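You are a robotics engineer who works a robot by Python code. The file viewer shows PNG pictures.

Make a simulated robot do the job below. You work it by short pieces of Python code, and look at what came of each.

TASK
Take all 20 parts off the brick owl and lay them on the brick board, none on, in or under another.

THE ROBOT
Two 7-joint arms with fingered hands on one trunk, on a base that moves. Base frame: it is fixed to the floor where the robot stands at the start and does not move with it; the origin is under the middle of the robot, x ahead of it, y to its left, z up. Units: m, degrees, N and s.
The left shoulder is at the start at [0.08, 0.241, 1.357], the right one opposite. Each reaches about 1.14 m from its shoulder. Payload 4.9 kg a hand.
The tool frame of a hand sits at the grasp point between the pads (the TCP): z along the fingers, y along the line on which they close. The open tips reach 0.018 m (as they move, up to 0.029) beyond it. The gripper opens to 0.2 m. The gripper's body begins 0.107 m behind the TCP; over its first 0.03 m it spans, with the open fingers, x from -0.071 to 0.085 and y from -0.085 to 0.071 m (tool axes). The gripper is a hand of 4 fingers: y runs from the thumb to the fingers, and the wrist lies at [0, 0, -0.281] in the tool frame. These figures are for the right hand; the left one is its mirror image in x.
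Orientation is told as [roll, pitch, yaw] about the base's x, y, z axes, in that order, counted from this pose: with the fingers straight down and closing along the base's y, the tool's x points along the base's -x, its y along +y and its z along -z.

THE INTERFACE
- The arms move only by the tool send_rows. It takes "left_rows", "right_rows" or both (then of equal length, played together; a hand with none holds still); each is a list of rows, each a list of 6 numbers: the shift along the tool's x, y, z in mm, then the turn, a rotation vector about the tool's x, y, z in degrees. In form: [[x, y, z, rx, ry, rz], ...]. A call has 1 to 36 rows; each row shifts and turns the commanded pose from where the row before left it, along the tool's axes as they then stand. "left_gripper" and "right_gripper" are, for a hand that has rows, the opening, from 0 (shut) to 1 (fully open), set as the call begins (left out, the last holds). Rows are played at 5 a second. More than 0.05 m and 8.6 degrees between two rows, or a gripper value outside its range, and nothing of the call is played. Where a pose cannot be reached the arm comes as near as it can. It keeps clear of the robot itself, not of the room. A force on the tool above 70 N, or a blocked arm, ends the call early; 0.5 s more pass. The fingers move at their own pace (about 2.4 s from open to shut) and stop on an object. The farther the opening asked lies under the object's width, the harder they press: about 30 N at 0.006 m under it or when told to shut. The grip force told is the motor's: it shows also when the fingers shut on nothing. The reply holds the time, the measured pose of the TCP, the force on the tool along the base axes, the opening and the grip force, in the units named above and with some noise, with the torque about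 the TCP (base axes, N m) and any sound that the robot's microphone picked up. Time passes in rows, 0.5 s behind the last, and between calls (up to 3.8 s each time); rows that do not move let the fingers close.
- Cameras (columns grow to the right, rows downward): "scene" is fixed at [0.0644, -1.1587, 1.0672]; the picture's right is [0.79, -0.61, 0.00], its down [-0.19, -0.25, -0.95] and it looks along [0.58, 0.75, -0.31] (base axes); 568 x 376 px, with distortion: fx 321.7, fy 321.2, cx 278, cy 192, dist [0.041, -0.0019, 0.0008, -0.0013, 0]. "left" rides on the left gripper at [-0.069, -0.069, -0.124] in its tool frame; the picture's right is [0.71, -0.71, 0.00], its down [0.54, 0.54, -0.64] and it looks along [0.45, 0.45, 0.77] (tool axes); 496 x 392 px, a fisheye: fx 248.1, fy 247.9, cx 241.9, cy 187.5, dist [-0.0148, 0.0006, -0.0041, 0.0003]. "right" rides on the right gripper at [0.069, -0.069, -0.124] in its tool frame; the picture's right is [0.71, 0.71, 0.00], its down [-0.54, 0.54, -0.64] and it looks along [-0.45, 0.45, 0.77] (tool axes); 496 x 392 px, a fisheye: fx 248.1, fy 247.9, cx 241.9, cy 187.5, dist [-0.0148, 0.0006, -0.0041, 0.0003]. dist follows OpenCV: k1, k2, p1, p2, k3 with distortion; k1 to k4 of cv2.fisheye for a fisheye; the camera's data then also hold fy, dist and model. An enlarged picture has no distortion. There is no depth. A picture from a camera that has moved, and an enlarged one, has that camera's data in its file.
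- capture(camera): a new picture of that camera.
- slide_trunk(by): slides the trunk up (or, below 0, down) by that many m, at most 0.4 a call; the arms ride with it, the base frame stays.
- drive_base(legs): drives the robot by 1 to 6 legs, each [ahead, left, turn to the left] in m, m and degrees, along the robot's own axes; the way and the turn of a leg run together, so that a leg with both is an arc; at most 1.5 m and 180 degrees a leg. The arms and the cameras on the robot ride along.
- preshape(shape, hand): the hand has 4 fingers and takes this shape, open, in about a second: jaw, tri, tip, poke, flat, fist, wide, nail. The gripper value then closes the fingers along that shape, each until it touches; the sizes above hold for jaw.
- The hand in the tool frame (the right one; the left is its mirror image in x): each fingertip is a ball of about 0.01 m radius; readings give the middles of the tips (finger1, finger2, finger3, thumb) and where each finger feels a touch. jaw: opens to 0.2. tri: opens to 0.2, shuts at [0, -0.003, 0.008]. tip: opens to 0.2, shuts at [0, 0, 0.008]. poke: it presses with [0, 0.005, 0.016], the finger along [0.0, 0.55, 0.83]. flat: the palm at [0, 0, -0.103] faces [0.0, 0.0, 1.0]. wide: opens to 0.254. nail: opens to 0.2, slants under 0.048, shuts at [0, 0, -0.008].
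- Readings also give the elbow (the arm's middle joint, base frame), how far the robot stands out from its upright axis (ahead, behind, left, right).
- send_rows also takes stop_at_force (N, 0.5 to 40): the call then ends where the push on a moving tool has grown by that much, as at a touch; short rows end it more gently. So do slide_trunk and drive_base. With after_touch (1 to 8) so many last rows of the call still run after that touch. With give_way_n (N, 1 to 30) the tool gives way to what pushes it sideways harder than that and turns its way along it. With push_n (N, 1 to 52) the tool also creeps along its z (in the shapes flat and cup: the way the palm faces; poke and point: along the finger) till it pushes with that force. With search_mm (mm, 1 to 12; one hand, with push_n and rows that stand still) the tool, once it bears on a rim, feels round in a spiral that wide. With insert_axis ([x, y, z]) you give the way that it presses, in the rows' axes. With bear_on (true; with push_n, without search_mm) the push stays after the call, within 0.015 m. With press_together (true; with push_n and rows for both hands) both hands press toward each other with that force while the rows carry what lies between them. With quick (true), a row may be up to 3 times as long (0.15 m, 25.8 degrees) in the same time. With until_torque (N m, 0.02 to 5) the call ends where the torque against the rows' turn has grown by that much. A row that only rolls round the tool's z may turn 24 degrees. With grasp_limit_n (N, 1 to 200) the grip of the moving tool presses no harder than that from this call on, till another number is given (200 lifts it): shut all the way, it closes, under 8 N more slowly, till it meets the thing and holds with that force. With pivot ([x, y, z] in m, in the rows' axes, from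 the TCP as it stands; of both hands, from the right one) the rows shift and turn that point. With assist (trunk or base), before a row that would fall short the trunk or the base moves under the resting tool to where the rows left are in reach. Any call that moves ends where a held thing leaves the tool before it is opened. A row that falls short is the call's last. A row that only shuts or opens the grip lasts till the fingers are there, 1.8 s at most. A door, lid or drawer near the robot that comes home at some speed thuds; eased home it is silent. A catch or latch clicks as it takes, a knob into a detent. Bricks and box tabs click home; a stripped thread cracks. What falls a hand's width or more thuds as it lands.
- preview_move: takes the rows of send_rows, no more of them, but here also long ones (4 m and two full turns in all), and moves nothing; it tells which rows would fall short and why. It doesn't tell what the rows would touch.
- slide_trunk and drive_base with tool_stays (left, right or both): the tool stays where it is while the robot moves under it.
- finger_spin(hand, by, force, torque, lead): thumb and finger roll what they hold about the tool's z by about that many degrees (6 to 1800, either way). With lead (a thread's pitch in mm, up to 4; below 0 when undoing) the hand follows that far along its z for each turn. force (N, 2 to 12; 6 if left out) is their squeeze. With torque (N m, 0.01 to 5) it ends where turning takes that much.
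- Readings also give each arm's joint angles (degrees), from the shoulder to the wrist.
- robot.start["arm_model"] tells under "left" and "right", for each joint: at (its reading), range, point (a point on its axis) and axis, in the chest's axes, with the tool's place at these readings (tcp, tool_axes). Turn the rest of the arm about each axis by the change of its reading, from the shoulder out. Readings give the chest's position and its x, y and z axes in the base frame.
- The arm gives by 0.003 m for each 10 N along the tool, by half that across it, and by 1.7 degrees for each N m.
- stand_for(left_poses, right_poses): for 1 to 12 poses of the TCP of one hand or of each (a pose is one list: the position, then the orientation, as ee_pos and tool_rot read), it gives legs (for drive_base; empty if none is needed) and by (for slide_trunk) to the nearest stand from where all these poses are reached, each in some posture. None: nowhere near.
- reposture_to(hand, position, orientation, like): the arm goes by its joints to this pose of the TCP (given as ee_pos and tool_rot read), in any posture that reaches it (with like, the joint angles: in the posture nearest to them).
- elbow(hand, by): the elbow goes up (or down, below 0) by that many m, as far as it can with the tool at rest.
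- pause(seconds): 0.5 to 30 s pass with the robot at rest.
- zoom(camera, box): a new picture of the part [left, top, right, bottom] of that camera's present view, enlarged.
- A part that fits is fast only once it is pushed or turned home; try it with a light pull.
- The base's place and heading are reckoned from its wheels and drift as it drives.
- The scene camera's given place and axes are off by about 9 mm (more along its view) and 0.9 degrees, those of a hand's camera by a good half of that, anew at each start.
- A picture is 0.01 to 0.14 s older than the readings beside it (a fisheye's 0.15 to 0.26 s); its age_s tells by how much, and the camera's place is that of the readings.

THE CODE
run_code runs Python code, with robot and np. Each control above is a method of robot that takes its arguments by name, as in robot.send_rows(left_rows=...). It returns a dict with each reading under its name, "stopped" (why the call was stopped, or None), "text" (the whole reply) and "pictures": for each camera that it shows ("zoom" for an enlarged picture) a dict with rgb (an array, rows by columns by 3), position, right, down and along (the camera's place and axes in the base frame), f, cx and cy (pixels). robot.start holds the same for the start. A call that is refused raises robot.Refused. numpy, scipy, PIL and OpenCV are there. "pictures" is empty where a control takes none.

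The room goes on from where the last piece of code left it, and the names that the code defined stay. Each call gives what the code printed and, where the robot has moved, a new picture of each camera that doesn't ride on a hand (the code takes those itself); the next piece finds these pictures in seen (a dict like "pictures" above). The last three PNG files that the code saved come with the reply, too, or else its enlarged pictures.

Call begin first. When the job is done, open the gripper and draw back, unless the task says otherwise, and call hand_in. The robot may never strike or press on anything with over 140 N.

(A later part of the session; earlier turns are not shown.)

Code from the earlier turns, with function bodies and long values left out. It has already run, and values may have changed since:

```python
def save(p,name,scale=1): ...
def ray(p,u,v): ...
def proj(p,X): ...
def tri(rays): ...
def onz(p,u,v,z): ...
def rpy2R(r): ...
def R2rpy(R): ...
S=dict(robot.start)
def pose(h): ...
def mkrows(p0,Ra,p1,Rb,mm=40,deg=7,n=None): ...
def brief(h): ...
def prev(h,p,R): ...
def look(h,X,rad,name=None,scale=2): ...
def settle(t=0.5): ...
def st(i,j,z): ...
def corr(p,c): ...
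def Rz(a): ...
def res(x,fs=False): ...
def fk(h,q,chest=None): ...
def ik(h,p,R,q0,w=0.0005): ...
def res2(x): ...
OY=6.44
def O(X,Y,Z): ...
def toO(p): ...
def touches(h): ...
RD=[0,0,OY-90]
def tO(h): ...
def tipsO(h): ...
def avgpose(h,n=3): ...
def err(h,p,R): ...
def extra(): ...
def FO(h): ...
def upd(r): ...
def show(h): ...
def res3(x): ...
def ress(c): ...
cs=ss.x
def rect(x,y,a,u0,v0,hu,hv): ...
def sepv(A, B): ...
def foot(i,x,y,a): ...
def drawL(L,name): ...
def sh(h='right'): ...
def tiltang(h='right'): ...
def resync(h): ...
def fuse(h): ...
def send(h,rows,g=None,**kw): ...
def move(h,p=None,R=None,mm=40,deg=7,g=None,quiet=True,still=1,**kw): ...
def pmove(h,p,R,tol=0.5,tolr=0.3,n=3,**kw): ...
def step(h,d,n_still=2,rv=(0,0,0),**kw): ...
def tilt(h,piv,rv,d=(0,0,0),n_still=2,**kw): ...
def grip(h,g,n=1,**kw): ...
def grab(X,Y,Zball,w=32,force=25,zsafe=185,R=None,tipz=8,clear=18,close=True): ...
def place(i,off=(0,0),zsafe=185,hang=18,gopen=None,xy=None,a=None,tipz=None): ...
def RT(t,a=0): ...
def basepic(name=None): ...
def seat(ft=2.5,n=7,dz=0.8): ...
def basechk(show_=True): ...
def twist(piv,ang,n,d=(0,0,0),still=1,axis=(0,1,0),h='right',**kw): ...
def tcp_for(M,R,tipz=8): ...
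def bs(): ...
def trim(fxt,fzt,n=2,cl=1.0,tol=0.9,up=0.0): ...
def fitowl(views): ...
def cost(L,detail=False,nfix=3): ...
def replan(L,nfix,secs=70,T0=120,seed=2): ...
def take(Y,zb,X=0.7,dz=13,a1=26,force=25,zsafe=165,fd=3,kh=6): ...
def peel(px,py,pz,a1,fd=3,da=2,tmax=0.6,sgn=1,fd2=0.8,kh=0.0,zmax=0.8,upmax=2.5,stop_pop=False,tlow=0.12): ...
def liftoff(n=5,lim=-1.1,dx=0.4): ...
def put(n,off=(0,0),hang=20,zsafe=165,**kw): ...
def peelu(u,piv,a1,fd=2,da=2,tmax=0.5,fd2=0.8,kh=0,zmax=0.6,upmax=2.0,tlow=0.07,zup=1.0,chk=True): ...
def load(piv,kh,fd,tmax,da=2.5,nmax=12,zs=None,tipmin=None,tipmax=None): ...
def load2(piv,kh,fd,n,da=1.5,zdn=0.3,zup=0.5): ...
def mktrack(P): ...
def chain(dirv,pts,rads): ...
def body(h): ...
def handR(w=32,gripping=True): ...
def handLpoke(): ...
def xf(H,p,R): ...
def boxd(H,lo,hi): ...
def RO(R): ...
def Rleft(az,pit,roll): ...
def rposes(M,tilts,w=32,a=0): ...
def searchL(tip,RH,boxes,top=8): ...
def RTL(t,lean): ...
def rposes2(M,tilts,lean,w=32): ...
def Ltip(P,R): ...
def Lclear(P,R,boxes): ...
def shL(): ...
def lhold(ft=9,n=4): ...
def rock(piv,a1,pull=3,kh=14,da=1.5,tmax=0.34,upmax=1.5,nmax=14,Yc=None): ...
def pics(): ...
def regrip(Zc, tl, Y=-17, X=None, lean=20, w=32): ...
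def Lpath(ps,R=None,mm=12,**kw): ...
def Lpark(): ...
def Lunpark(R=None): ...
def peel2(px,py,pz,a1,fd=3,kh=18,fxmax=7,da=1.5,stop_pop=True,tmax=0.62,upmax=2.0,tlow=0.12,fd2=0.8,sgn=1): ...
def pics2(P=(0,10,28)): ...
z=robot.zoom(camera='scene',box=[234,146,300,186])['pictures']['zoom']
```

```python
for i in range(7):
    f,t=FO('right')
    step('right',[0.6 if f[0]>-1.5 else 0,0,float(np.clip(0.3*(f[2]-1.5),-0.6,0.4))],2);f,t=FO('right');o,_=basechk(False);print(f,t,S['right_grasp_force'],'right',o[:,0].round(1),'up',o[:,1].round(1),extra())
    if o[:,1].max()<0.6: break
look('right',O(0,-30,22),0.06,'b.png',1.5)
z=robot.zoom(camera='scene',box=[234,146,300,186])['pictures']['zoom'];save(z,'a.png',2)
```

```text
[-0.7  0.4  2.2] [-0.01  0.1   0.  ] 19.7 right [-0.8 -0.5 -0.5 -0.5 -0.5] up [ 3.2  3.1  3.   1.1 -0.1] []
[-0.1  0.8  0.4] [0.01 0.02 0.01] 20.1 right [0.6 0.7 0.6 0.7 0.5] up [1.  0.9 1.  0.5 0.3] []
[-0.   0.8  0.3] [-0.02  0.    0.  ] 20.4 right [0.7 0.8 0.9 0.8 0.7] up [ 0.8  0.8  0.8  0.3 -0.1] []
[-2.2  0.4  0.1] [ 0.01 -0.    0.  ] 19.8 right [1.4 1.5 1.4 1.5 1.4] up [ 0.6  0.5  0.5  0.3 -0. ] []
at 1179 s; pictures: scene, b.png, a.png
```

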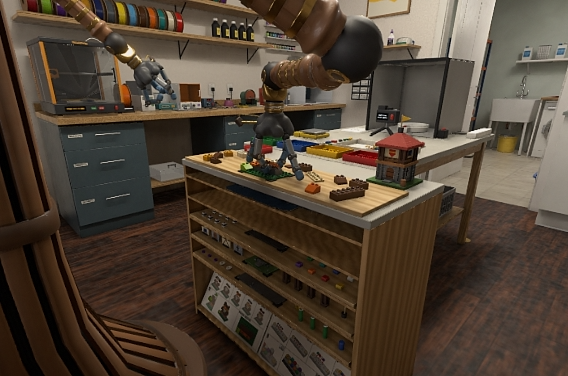

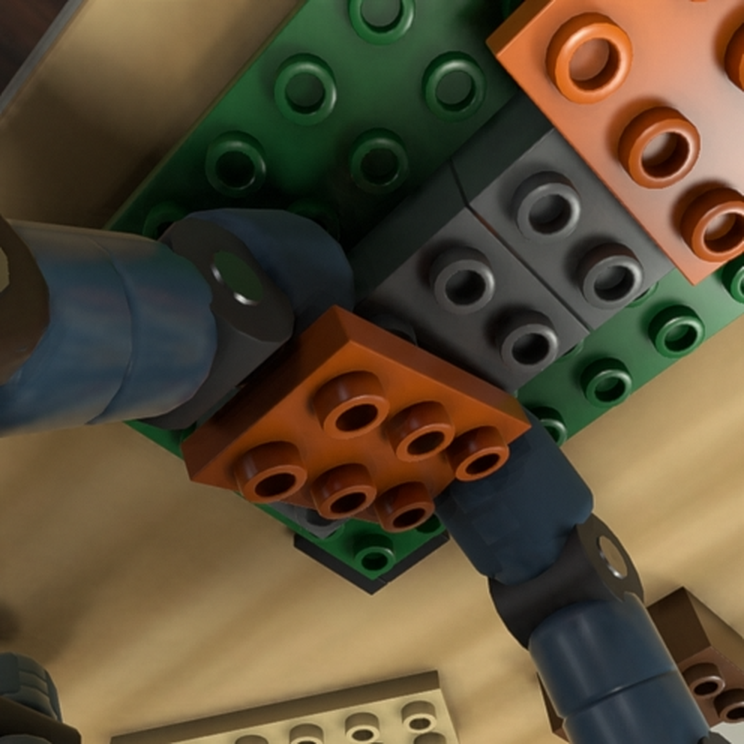

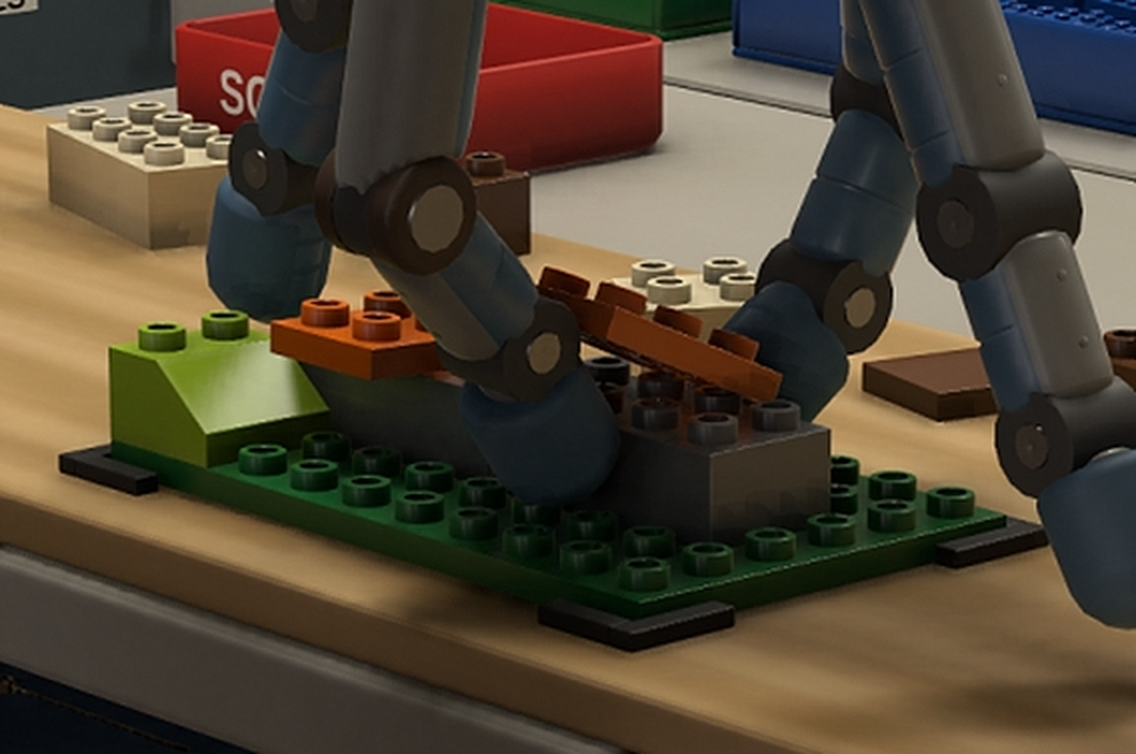

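```python
step('right',[-0.6,0,-0.3],2);sh()
for w in (42,46,50,55,60,66,72):
    grip('right',w/200,3);sh()
bs()
look('right',O(0,-30,22),0.06,'b.png',1.5)
z=robot.zoom(camera='scene',box=[234,146,300,186])['pictures']['zoom'];save(z,'a.png',2)
```

```text
O [  1.5 -32.1  24.2] tilt -1.2 F [-0.7 -0.5  0.3] T [0.02 0.01 0.  ] w 0.0376 gf 19.9 [[16.8, -31.4, 19.6], [-14.3, -32.0, 17.9]] []
O [  1.5 -32.7  24.1] tilt -1.1 F [0.1 0.1 0.2] T [ 0.    0.03 -0.02] w 0.042 gf 0.1 [] []
O [  1.4 -32.8  24.1] tilt -1.1 F [-0.1  0.3  0. ] T [-0.01 -0.05 -0.02] w 0.0452 gf 0.1 [] []
O [  1.4 -32.8  24.2] tilt -1.1 F [-0.  -0.3  0.2] T [ 0.    0.   -0.02] w 0.0496 gf 0.1 [] []
O [  1.4 -32.8  24.7] tilt -0.9 F [0.5 0.2 0.9] T [0.01 0.07 0.02] w 0.0561 gf 0.0 [[-38.3, -37.8, 4.9]] []
O [  1.5 -31.6  25. ] tilt -1.1 F [0.4 0.3 1.8] T [0.03 0.01 0.  ] w 0.0606 gf 0.1 [[-42.1, -25.4, 6.1]] []
O [  1.9 -31.6  24.9] tilt -1.1 F [-0.4  0.   0.5] T [0.   0.02 0.02] w 0.067 gf 0.2 [] []
O [  1.9 -31.6  24.9] tilt -1.1 F [-0.1 -0.1  0.1] T [0.   0.02 0.01] w 0.0725 gf 0.0 [] []
     base up [-0.  -0.1 -0.  -0.  -0. ] right 1.0
at 1187 s; pictures: scene, b.png, a.png
```

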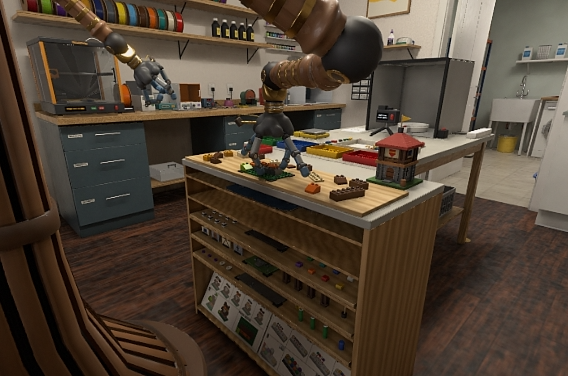

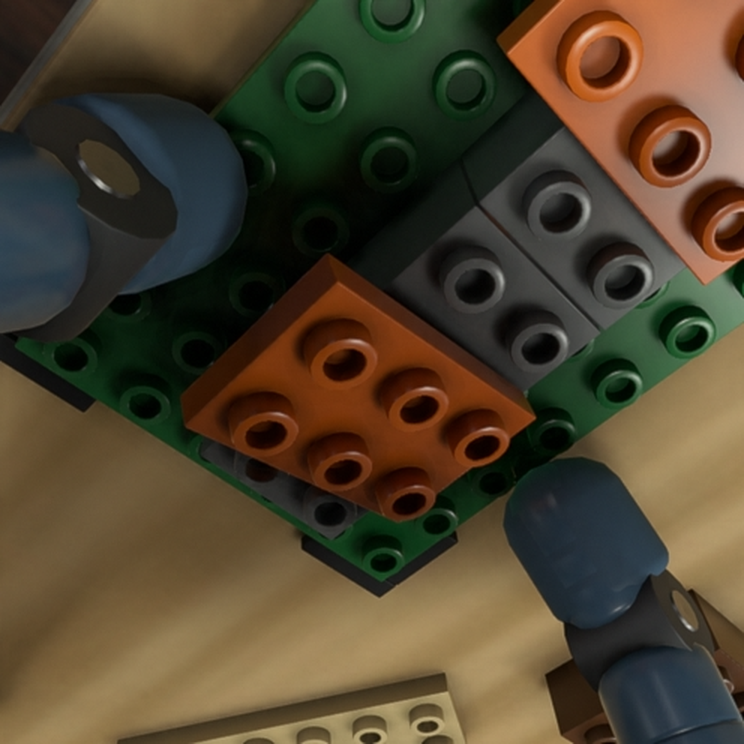

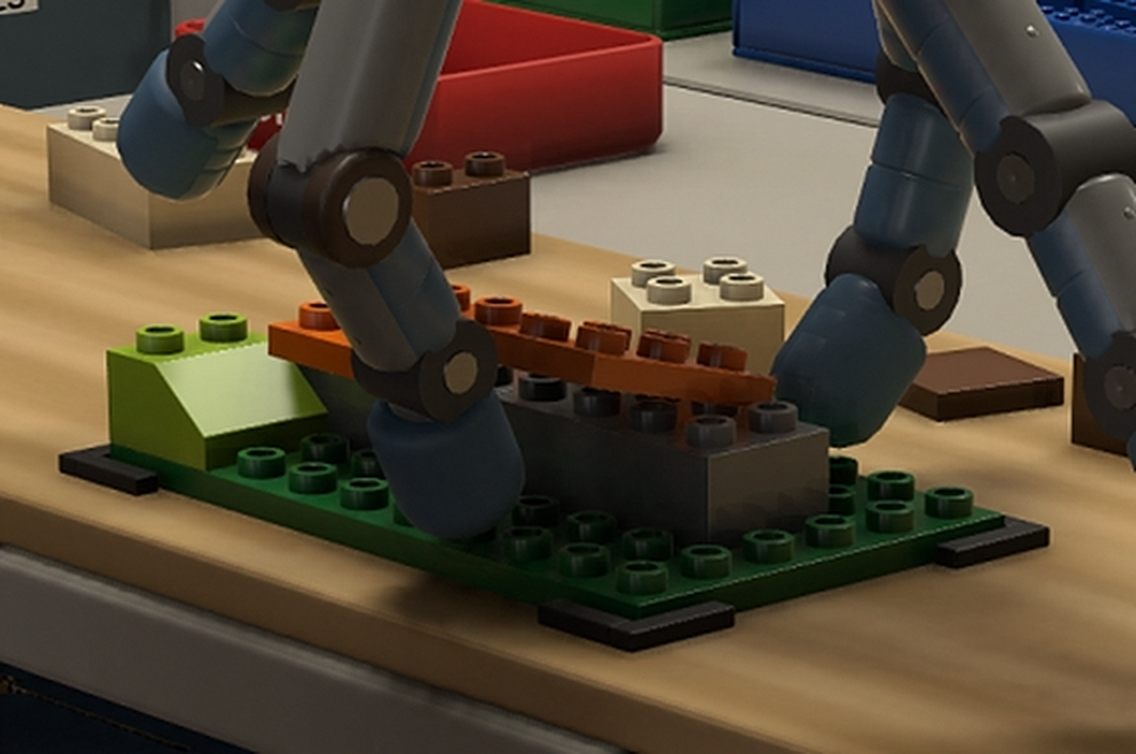

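```python
def onY(q,uv,Y):
    d=ray(q,uv) if True else None
    return d
q=corr(z,cs)
try:
    print(ray(q,(100,100)))
except Exception as e: print(e)
```

```text
ray() missing 1 required positional argument: 'v'
at 1187 s; pictures: none, as the robot has not moved
```

```python
def onY(q,u,v,Y):
    o,d=ray(q,u,v);o=toO(o);d=Rz(OY).T@d;return (o+d*(Y-o[1])/d[1]).round(1)
for n,uv,Y in [('grey ft',(708,456),-64),('grey bt',(829,427),-64),('foot ft',(596,354),-48),('foot fb',(591,380),-48),('foot bt',(777,377),-48),('foot bb',(771,403),-48)]:
    print(n,onY(q,uv[0]/2,uv[1]/2,Y))
print(tipsO('right'))
```

```text
grey ft [-14.5 -64.   19.3]
grey bt [ 16.5 -64.   19.5]
foot ft [-28. -48.  38.]
foot fb [-29.3 -48.   33.3]
foot bt [ 18.  -48.   26.1]
foot bb [ 16.5 -48.   21.2]
[[0.6, 112.5, 48.0], [47.3, -31.6, 17.7], [1.6, -178.4, 28.0], [-44.6, -30.6, 16.0]]
at 1187 s; pictures: none, as the robot has not moved
```

```python
step('right',[-2,0,6],1);step('right',[-2,0,7],1)
R=RTL(13.5,4);pmove('right',tcp_for((-5.5,-32,30.7),R,8.5),R,n=3,tol=0.4,mm=3,deg=3);sh();print(tipsO('right'))
grip('right',58/200,4);print(tipsO('right'));sh()
grip('right',0,1,grasp_limit_n=7);step('right',[0,0,0],3);sh();print(tipsO('right'));bs()
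look('right',O(0,-30,22),0.06,'b.png',1.5)
z=robot.zoom(camera='scene',box=[234,146,300,186])['pictures']['zoom'];save(z,'a.png',2)
```

```text
O [ -3.8 -31.9  39.2] tilt 13.3 F [ 0.  -0.   0.4] T [ 0.02 -0.02  0.02] w 0.0724 gf 0.1 [] []
[[1.0, 112.1, 62.1], [38.4, -32.0, 21.0], [-3.6, -178.8, 42.1], [-51.0, -30.8, 42.1]]
[[1.0, 112.1, 61.9], [32.9, -31.0, 21.3], [-3.6, -178.8, 41.9], [-43.7, -31.1, 40.5]]
O [ -3.7 -32.   39. ] tilt 13.2 F [0.3 0.3 0.1] T [ 0.01 -0.01  0.04] w 0.0602 gf 0.2 [] []
O [ -3.6 -31.9  38.9] tilt 13.2 F [ 0.1 -0.2  0.1] T [-0.01 -0.01  0.01] w 0.046 gf 6.9 [[17.6, -31.4, 26.1], [-29.7, -31.4, 37.1]] []
[[-2.3, 85.1, 40.1], [24.0, -31.3, 24.6], [-7.5, -147.2, 25.4], [-36.8, -31.7, 38.5]]
     base up [-0.  -0.  -0.   0.3  0.4] right -0.3
at 1194 s; pictures: scene, b.png, a.png
```

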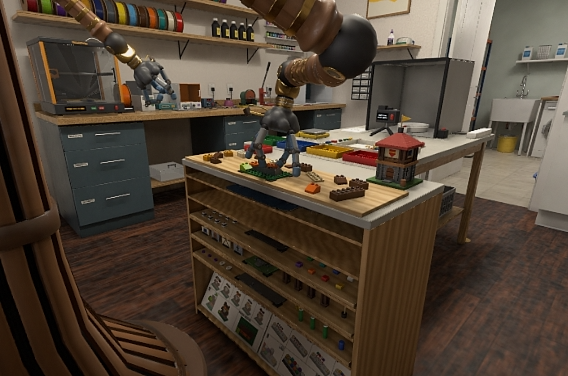

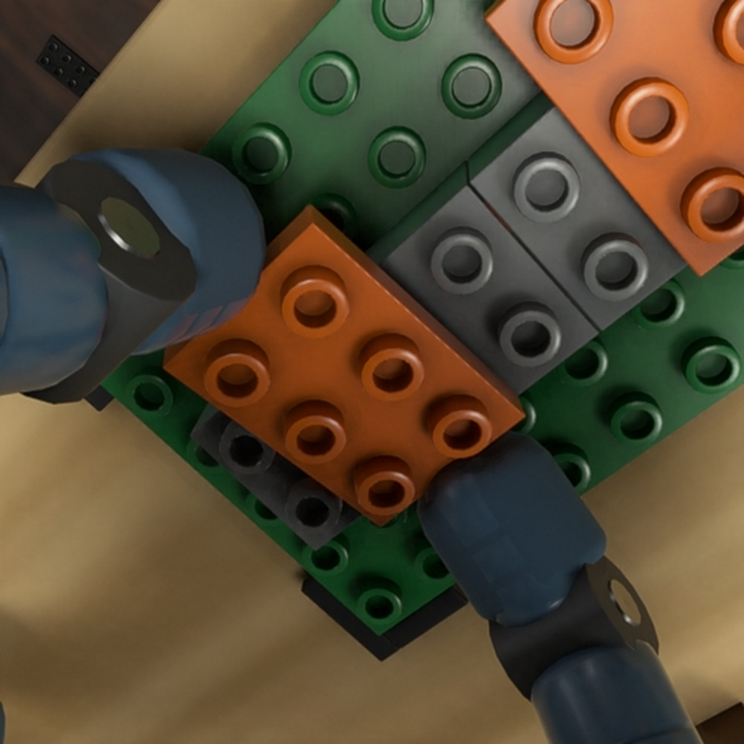

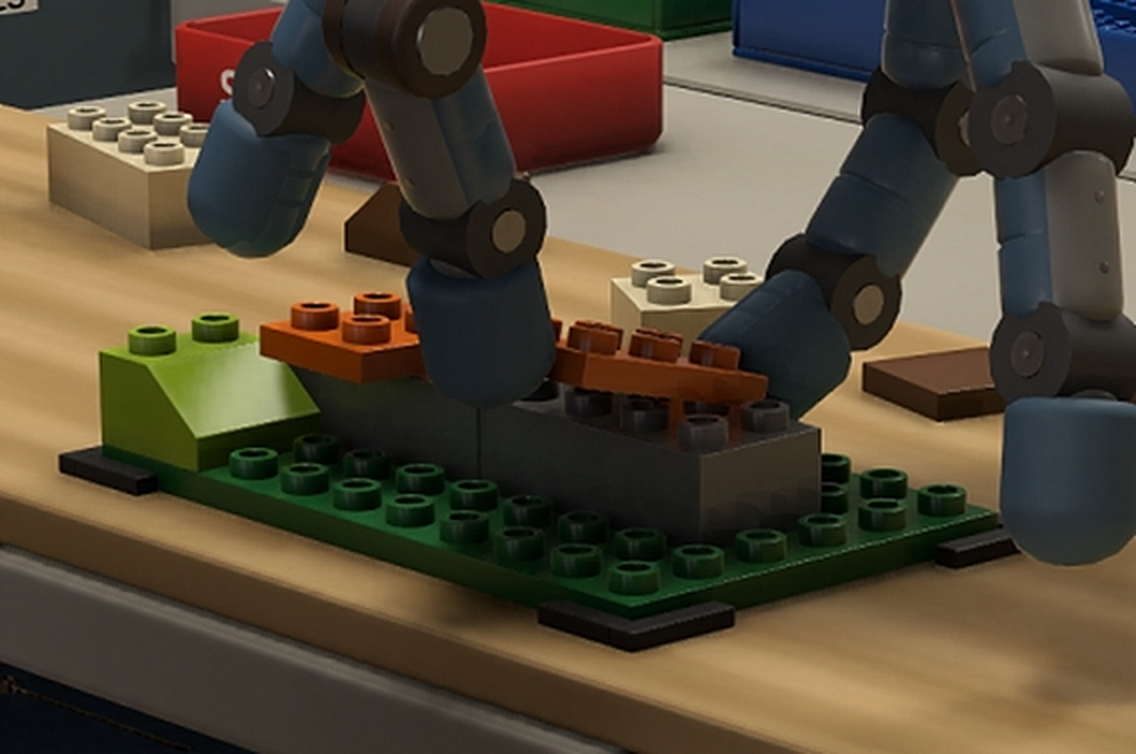

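```python
ok=peel2(15.5,-32,20.5,27,fd=1.0,kh=6,da=2,stop_pop=False,fd2=0.6) if False else None
def peel3(px,py,pz,a1,fd=1.0,kh=6,da=2,gmin=4,wmin=0.04,upmax=1.8):
    while tiltang()<a1-0.7:
        f,t=FO('right')
        r=tilt('right',(px,py,pz),(0,da,0),d=(float(np.clip(0.25*(f[0]+t[1]*kh),-.5,.5)),float(np.clip(0.15*f[1],-.3,.3)),float(np.clip((f[2]-fd)*0.3,-0.5,0.6))),n_still=3)
        o,_=basechk(False);f,t=FO('right');tt=[x for x in (tO('right') or []) if x]
        print('%5.1f'%tiltang(),'F',f,'T',t,'gf',S['right_grasp_force'],'w',S['right_grip_width'],'tz',[(x[0],x[2]) for x in tt],'up',o[:,1].round(1),*extra())
        if r['stopped'] or S['right_grip_width']<wmin or o[:,1].max()>upmax or S['right_grasp_force']<gmin: print('ABORT');return False
    return True
ok=peel3(15.5,-32,21,25)
if ok: ok=liftoff(n=4,lim=-0.9)
def pics3(P=(0,-30,22)):
    look('right',O(*P),0.06,'b.png',1.5)
    z=robot.zoom(camera='scene',box=[234,140,300,184])['pictures']['zoom'];save(z,'a.png',2);return z
z=pics3()
```

```text
15.5 F [ 0.6 -0.2 -0.3] T [ 0.02 -0.01 -0.01] gf 6.5 w 0.0461 tz [(17.4, 25.3), (-29.1, 38.2)] up [-0.  -0.  -0.1 -0.1 -0. ]
 17.7 F [-0.   0.  -0.2] T [-0.02 -0.04 -0.02] gf 6.7 w 0.0462 tz [(16.7, 27.1), (-29.0, 40.5)] up [-0.  -0.  -0.  -0.1 -0. ]
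 19.5 F [ 0.4 -0.1 -0.2] T [ 0.02 -0.03  0.02] gf 8.1 w 0.0464 tz [(17.3, 25.7), (-28.1, 40.8)] up [-0.  -0.  -0.  -0.1 -0. ]
 21.6 F [0.7 0.5 0.2] T [-0.01  0.01 -0.01] gf 6.8 w 0.0464 tz [(17.2, 24.2), (-27.6, 40.3)] up [-0.  -0.  -0.  -0.1 -0.1]
 23.6 F [-0.1  0.2  0.6] T [-0.02 -0.03 -0.04] gf 6.7 w 0.0463 tz [(18.2, 25.0), (-24.5, 44.8)] up [-0.  -0.  -0.  -0.1 -0.1]
 25.4 F [0.4 0.9 0.9] T [ 0.02 -0.    0.01] gf 6.9 w 0.0463 tz [(18.3, 24.8), (-23.6, 45.5)] up [-0.  -0.  -0.  -0.1 -0.1]
lift [(0.1, -0.0), (-0.1, -0.0), (-0.2, -0.0), (-0.1, -0.0)]
at 1203 s; pictures: scene, b.png, a.png
```

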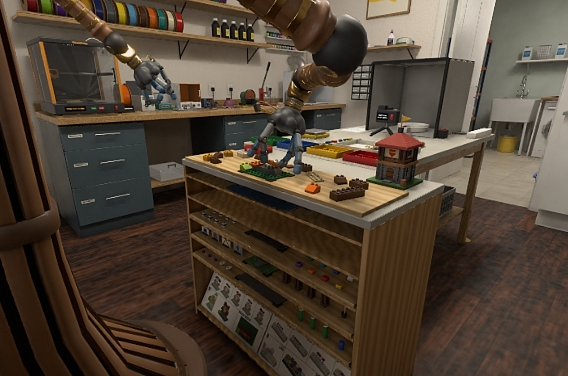

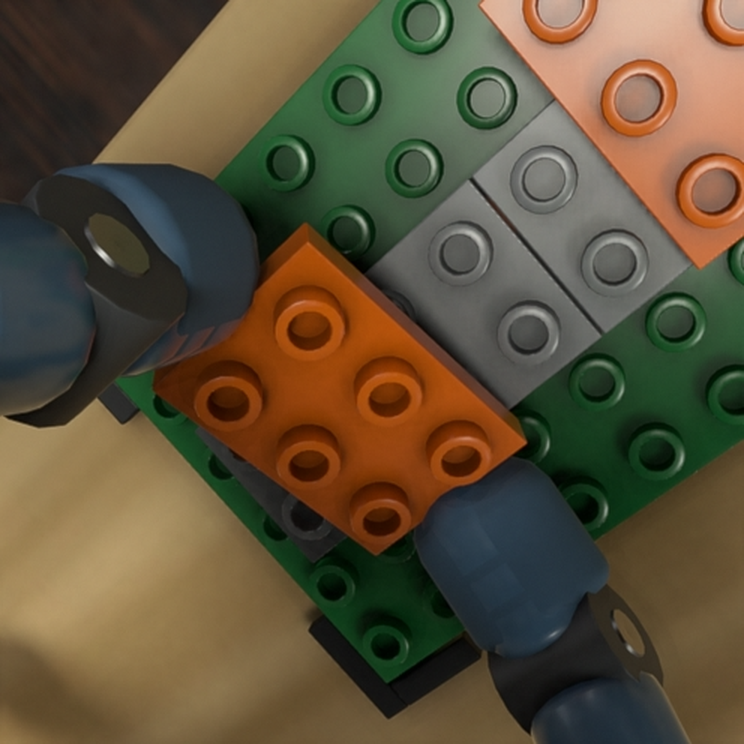

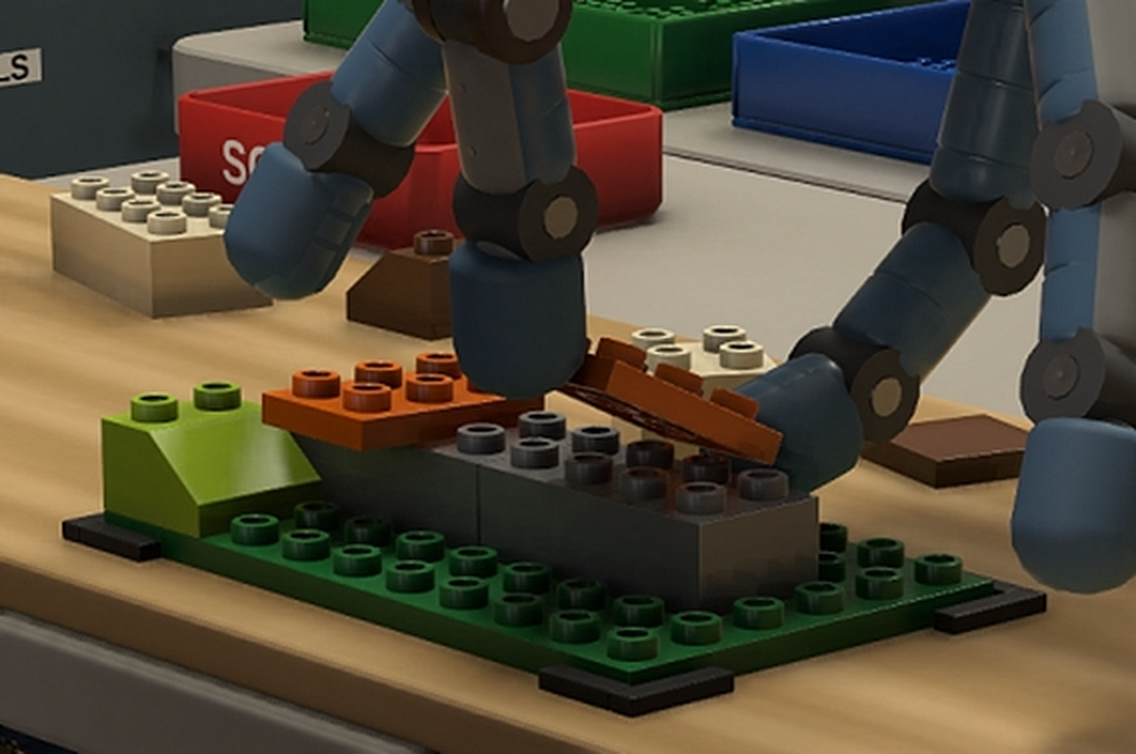

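```python
step('right',[0.5,0,3],1);step('right',[0.5,0,8],1);sh();bs()
r=move('right',O(5,-32,110),None,mm=15);r=move('right',O(30,-150,110),RD,mm=25,deg=5);sh()
assert S['right_grip_width']>0.04
put('footR',hang=18,zsafe=110,gopen=0.3)
z=robot.zoom(camera='scene',box=[290,150,400,225])['pictures']['zoom'];save(z,'a.png',1.5)
```

```text
O [  2.3 -31.7  54.2] tilt 25.3 F [-0.8  0.5 -0.4] T [-0.01  0.02 -0.01] w 0.0455 gf 7.0 [[20.1, -30.5, 36.9], [-22.5, -31.4, 57.9]] []
     base up [-0.  -0.  -0.1 -0.1 -0.1] right -0.6
O [  31.3 -150.3  108.9] tilt 0.1 F [-0.1 -0.3  0.4] T [-0.02  0.    0.01] w 0.0457 gf 7.2 [[54.5, -150.1, 101.3], [7.7, -149.5, 102.3]] []
O [  89.9 -376.3   13.5] tilt -0.0 F [-0.7  0.2  0.1] T [0.   0.   0.01] w 0.0442 gf 7.1 [[112.0, -369.9, 5.7], [64.8, -382.6, 5.0]] ['stopped in row 5 (right hand): the force on the tool changed']
0.0587 []
at 1218 s; pictures: scene, c.png, a.png
```

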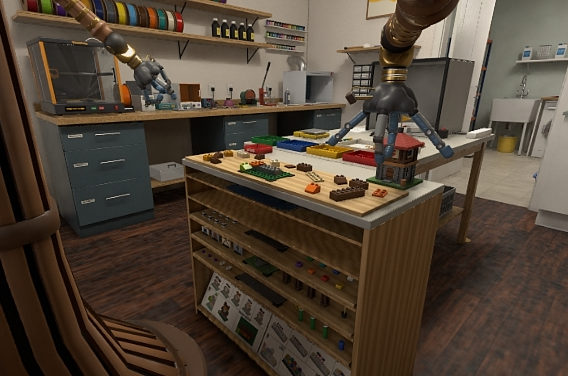

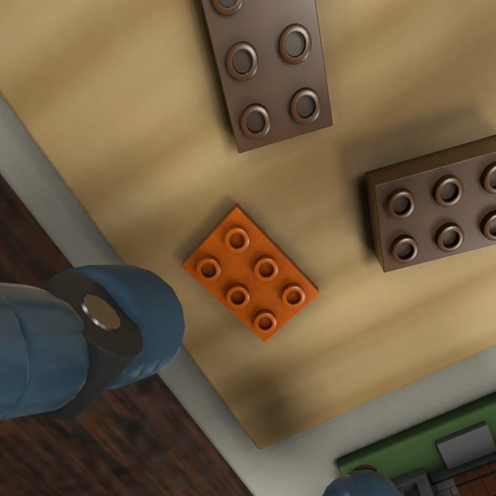

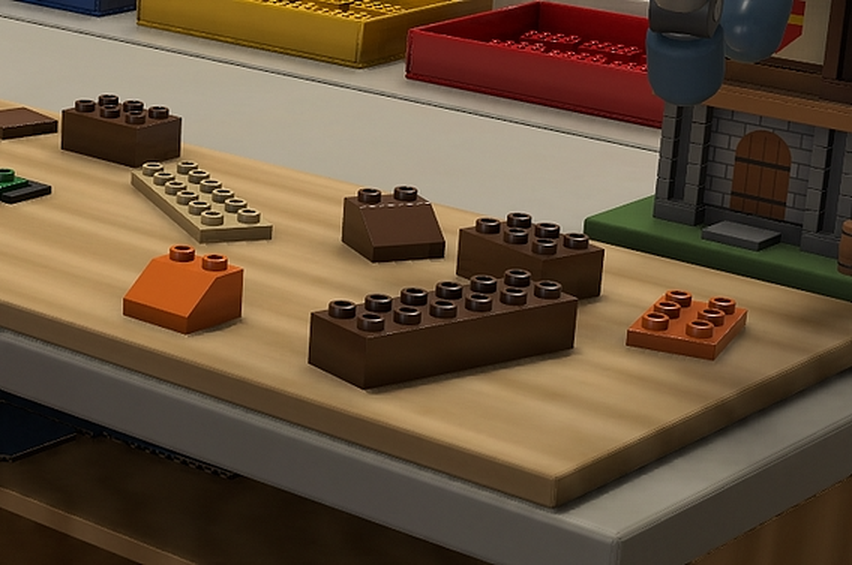

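```python
move('right',O(30,-250,120),RD,mm=30)
grab(-8.5,32,23.0,w=48,zsafe=110,clear=12,close=False)
def meanpose(n=5):
    P=[]
    for i in range(n): settle(0.5);P.append(toO(pose('right')[0]))
    return np.mean(P,0)
m=meanpose();print(m.round(2),tipsO('right'))
if abs(m[2]-30.8)>0.4: step('right',[0,0,30.8-m[2]],2);print(meanpose(3).round(2))
grip('right',0,1,grasp_limit_n=7);step('right',[0,0,0],3);sh();print(tipsO('right'));bs()
z=pics3((0,30,22))
```

```text
[-8.38 32.28 31.6 ] [[-8.4, 178.3, 46.5], [31.3, 32.2, 24.4], [-7.3, -113.6, 43.9], [-47.5, 32.6, 24.2]]
[-8.41 32.28 31.6 ]
O [-8.4 32.3 30.9] tilt 0.2 F [-0.3 -0.1  0.2] T [0.01 0.02 0.03] w 0.0449 gf 6.9 [[16.5, 32.5, 22.3], [-31.4, 32.2, 22.6]] []
[[-8.9, 148.7, 25.0], [23.6, 32.5, 23.1], [-8.4, -84.8, 24.2], [-38.3, 32.0, 22.9]]
     base up [-0.1 -0.  -0.  -0.  -0.1] right -0.5
at 1234 s; pictures: scene, b.png, a.png
```

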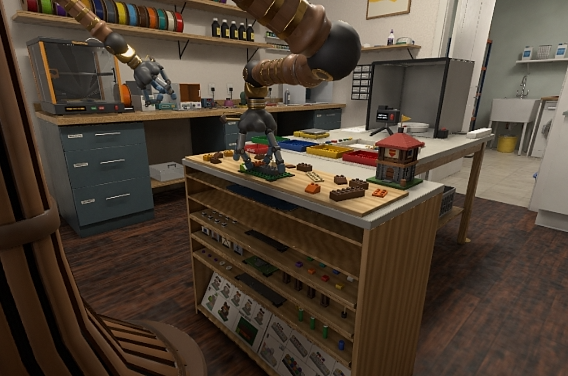

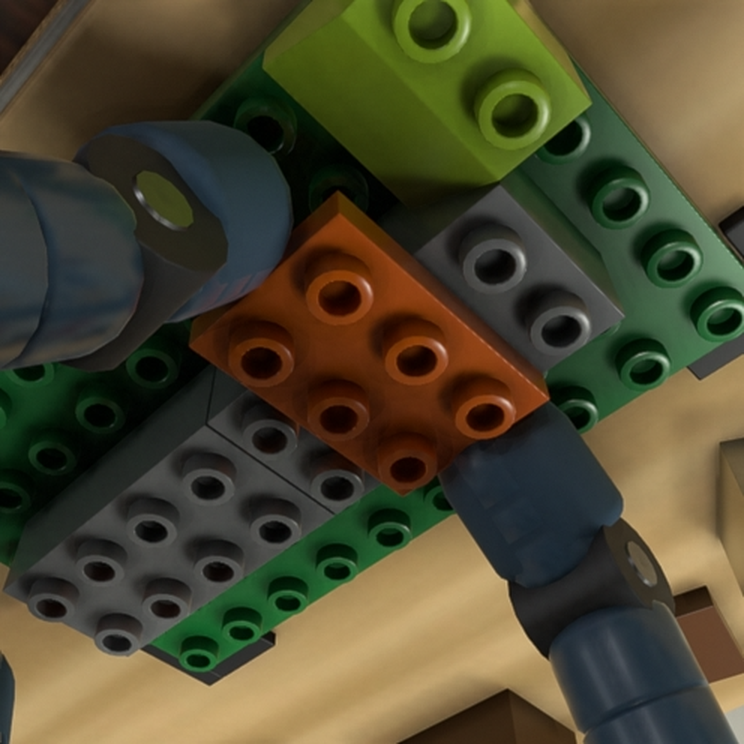

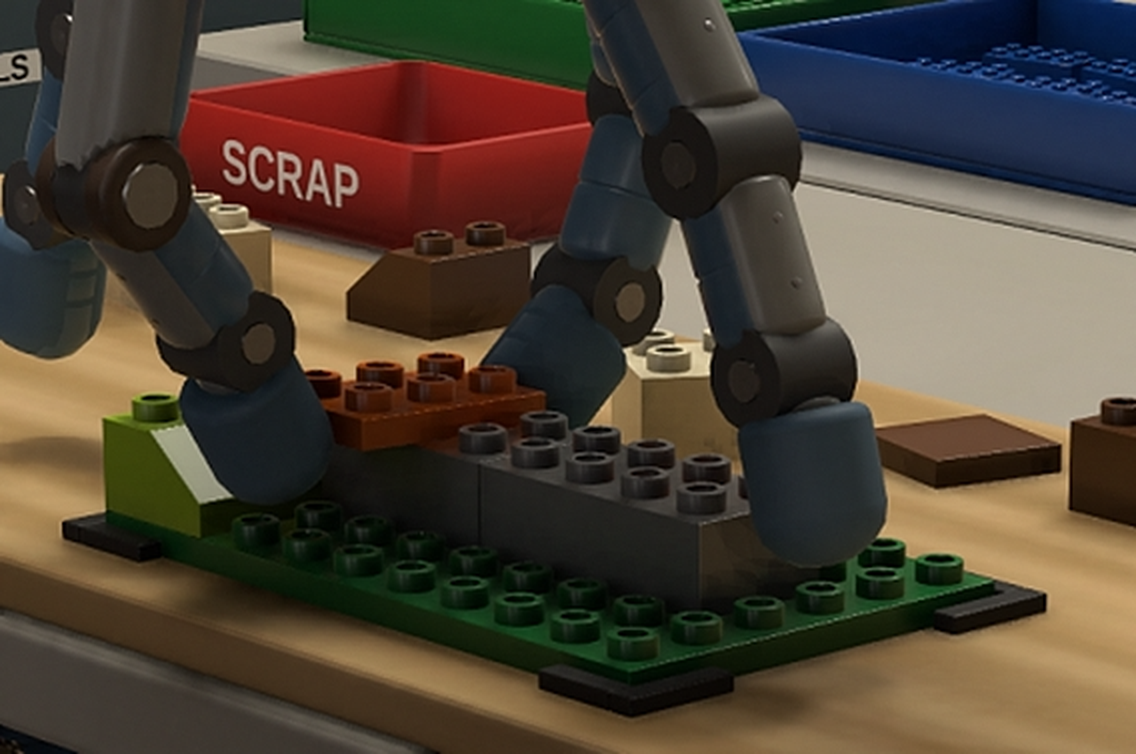

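```python
grip('right',0,1,grasp_limit_n=15);step('right',[0,0,0],2);sh();seat(1.8,dz=0.5);bs()
ok=peel3(15.7,32,19.4,12,fd=3.0,kh=12,da=1.5,gmin=9,wmin=0.039)
z=pics3((0,30,22))
```

```text
O [-9.1 33.3 29.7] tilt 0.2 F [-0.5  0.   0. ] T [0.   0.04 0.  ] w 0.0446 gf 15.4 [[15.9, 34.4, 23.3], [-31.1, 33.2, 21.7]] []
O [-9.2 33.7 29.3] tilt 0.3 F [-1.3  0.2  2.5] T [-0.02  0.02  0.01] w 0.0446 gf 14.4 [[15.6, 33.5, 21.6], [-32.8, 33.4, 21.6]] []
     base up [-0.1 -0.  -0.  -0.  -0. ] right -0.6
  1.5 F [ 0.  -0.3  0.6] T [-0.03 -0.08  0.  ] gf 14.9 w 0.0448 tz [(16.0, 21.7), (-32.8, 21.9)] up [-0.1 -0.  -0.  -0.  -0. ]
  2.8 F [ 0.7 -0.1  1.1] T [-0.   -0.13  0.02] gf 15.3 w 0.0449 tz [(16.0, 21.4), (-31.9, 22.3)] up [ 0.6  0.5  0.5  0.3 -0. ]
  4.2 F [0.9 0.6 1.6] T [ 0.   -0.17  0.01] gf 15.4 w 0.0452 tz [(16.6, 22.0), (-31.5, 24.6)] up [-0.   0.1  0.1 -0.  -0. ]
  5.7 F [ 1.9 -1.   1.7] T [-0.01 -0.23  0.01] gf 15.4 w 0.0452 tz [(15.2, 21.0), (-31.9, 24.4)] up [ 1.   0.9  1.   0.4 -0. ]
  7.2 F [ 2.9 -0.1  2.5] T [ 0.02 -0.2   0.01] gf 15.0 w 0.045 tz [(15.0, 20.0), (-33.1, 25.6)] up [ 1.   0.9  1.   0.4 -0. ]
  8.5 F [1.5 0.1 3.4] T [-0.03 -0.28 -0.02] gf 15.0 w 0.0449 tz [(16.7, 19.5), (-31.3, 26.1)] up [ 1.   0.9  1.   0.4 -0. ]
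 10.1 F [ 1.2 -1.   2.4] T [-0.05 -0.12  0.05] gf 15.0 w 0.0449 tz [(16.7, 20.3), (-31.4, 26.0)] up [-0.1 -0.  -0.  -0.  -0. ]
 11.6 F [2.2 0.1 2.7] T [ 0.05 -0.11  0.03] gf 15.1 w 0.0448 tz [(16.3, 20.3), (-30.9, 31.5)] up [-0.1 -0.  -0.  -0.  -0. ]
at 1246 s; pictures: scene, b.png, a.png
```

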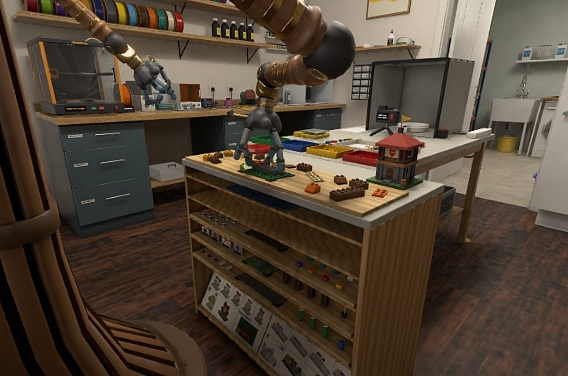

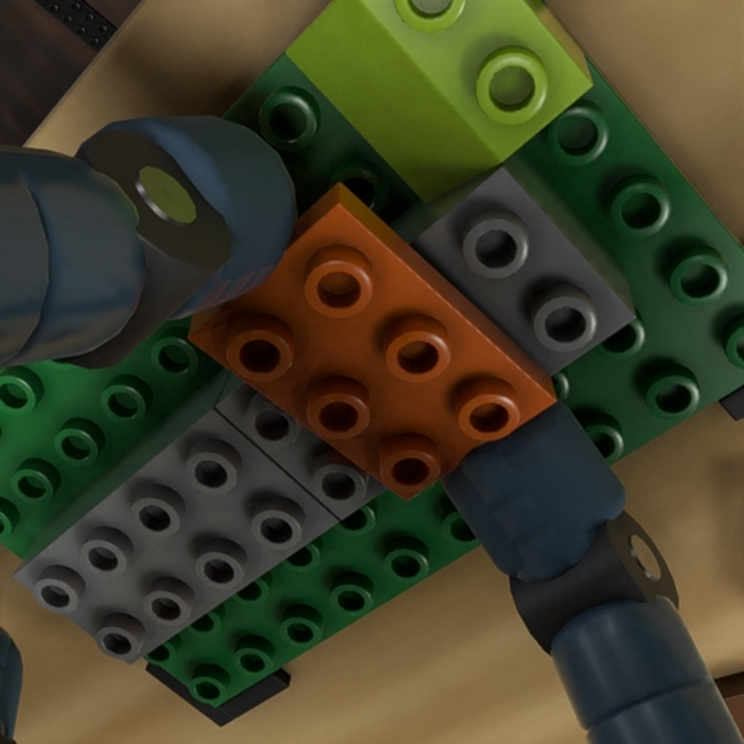

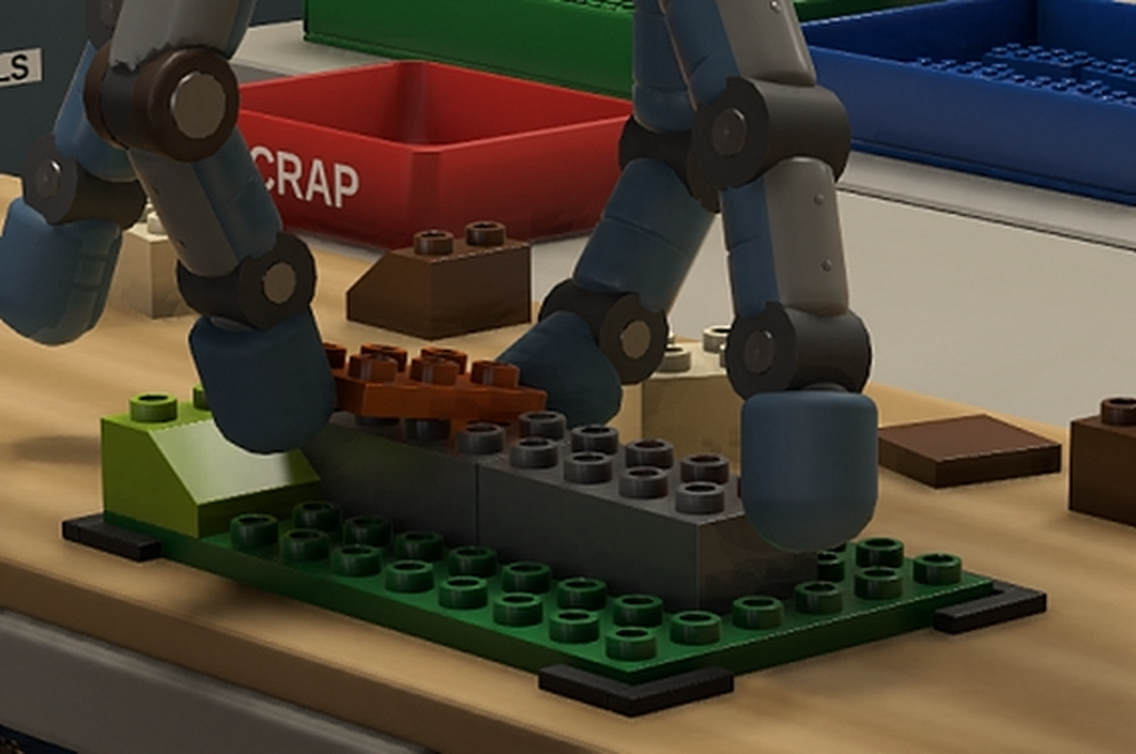

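```python
print(tipsO('right'))
ok=peel3(15.7,32,19.4,15,fd=1.2,kh=6,da=1.7,gmin=9,wmin=0.039)
print(tipsO('right'))
for w in (50,56,62): grip('right',w/200,3)
sh();bs()
z=pics3((0,30,22))
```

```text
[[-8.2, 149.3, 26.6], [22.6, 32.9, 20.5], [-8.9, -82.4, 27.3], [-36.8, 33.6, 31.4]]
 13.7 F [1.5 0.1 2.6] T [-0.02 -0.15 -0.02] gf 14.8 w 0.0443 tz [(16.4, 19.3), (-30.1, 31.8)] up [-0.1 -0.  -0.  -0.  -0. ]
 15.3 F [0.3 0.1 2.7] T [-0.03 -0.13  0.02] gf 14.8 w 0.0443 tz [(15.0, 20.6), (-30.5, 34.7)] up [-0.1 -0.  -0.  -0.  -0. ]
[[-8.7, 148.7, 29.2], [22.0, 32.4, 20.6], [-8.6, -83.0, 29.0], [-36.5, 32.8, 35.4]]
O [-6.1 32.7 33.6] tilt 15.6 F [-0.2  0.2  0.3] T [-0.01 -0.01  0.02] w 0.0625 gf 0.0 [[25.8, 29.2, 5.1]] []
     base up [-0. -0. -0. -0. -0.] right -0.8
at 1252 s; pictures: scene, b.png, a.png
```

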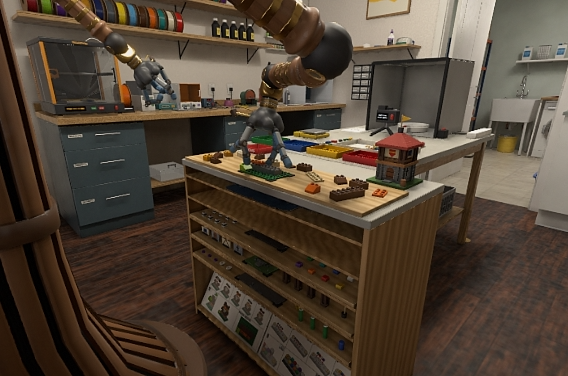

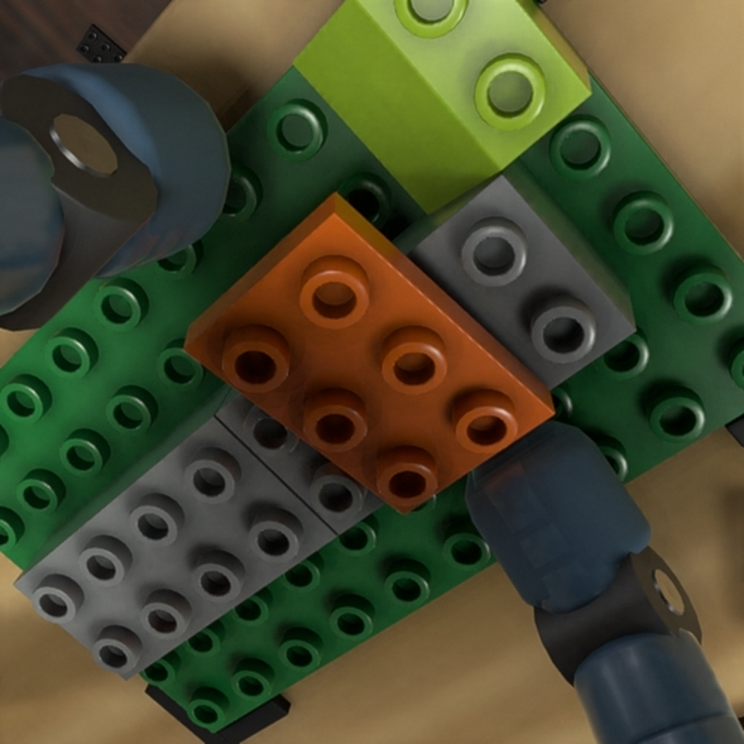

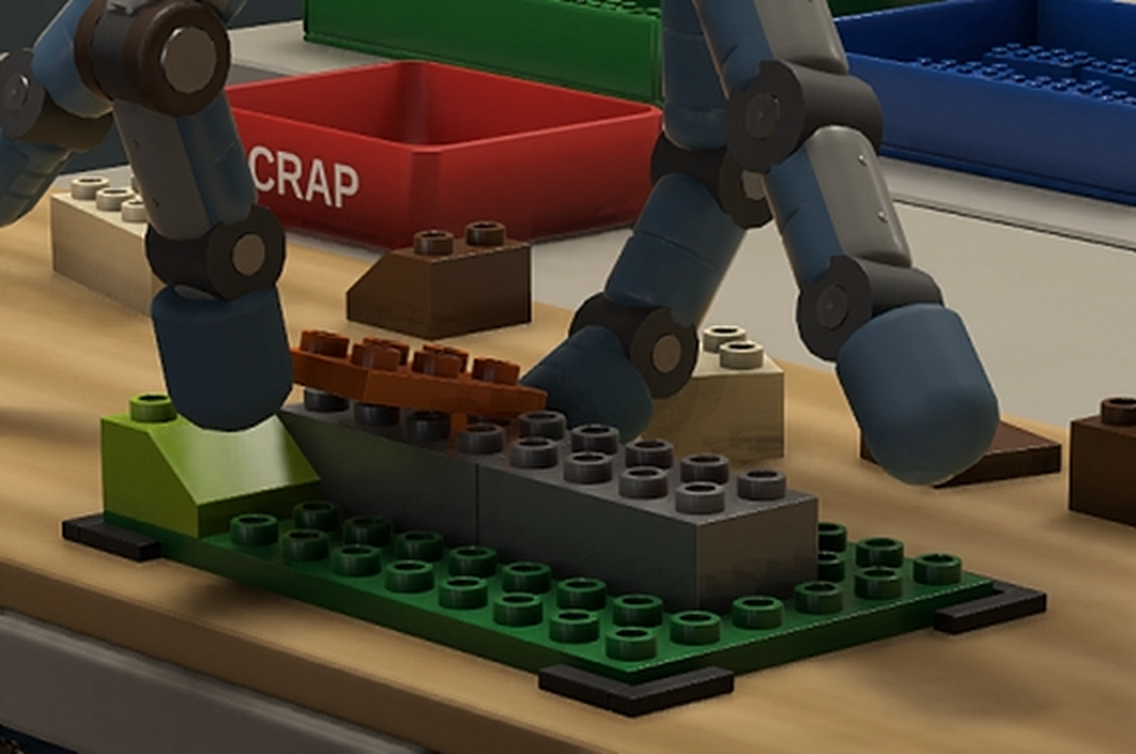

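```python
q=corr(z,cs)
pts={}
for n,uv,Y in [('gft',(696,524),-64),('gbt',(817,497),-64),('ft',(369,371),16),('fb',(364,398),16),('bt',(547,393),16)]:
    pts[n]=onY(q,uv[0]/2,uv[1]/2,Y);print(n,pts[n])
d=pts['ft']-pts['bt'];th=np.degrees(np.arctan2(d[2],-d[0]));print(th)
nrm=np.array([np.sin(np.radians(th)),0,np.cos(np.radians(th))]);c=(pts['ft']+pts['bt'])/2-3.2*nrm;print(c)
step('right',[0,0,2],1)
R=RTL(th-1,0);pmove('right',tcp_for((c[0]+0.1,32,c[2]+0.6),R,7.8),R,n=3,tol=0.3,mm=3,deg=3);sh();print(tipsO('right'))
grip('right',0,1,grasp_limit_n=8);step('right',[0,0,0],3);sh();print(tipsO('right'));bs()
z=pics3((0,30,22))
```

```text
gft [-17.3 -64.   19.7]
gbt [ 13.9 -64.   19.6]
ft [-30.3  16.   37.1]
fb [-31.7  16.   31.9]
bt [15.3 16.  25.5]
14.272513384400337
[-8.2889 16.     28.1988]
O [-6.3 31.2 36.4] tilt 13.2 F [ 0.4  0.  -0.3] T [ 0.01 -0.    0.  ] w 0.0622 gf 0.1 [] []
[[-1.8, 178.1, 49.5], [31.9, 31.1, 19.5], [-4.4, -111.8, 47.1], [-48.2, 31.7, 38.1]]
O [-6.5 31.2 36.3] tilt 13.2 F [ 0.8  0.  -0.1] T [0.01 0.01 0.02] w 0.0453 gf 7.8 [[16.5, 31.3, 22.3], [-30.5, 31.6, 33.8]] []
[[-7.0, 147.2, 29.7], [22.5, 31.5, 21.9], [-8.9, -84.5, 31.3], [-36.9, 31.3, 36.1]]
     base up [ 0.1  0.1 -0.   0.1  0.3] right -0.8
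at 1256 s; pictures: scene, b.png, a.png
```

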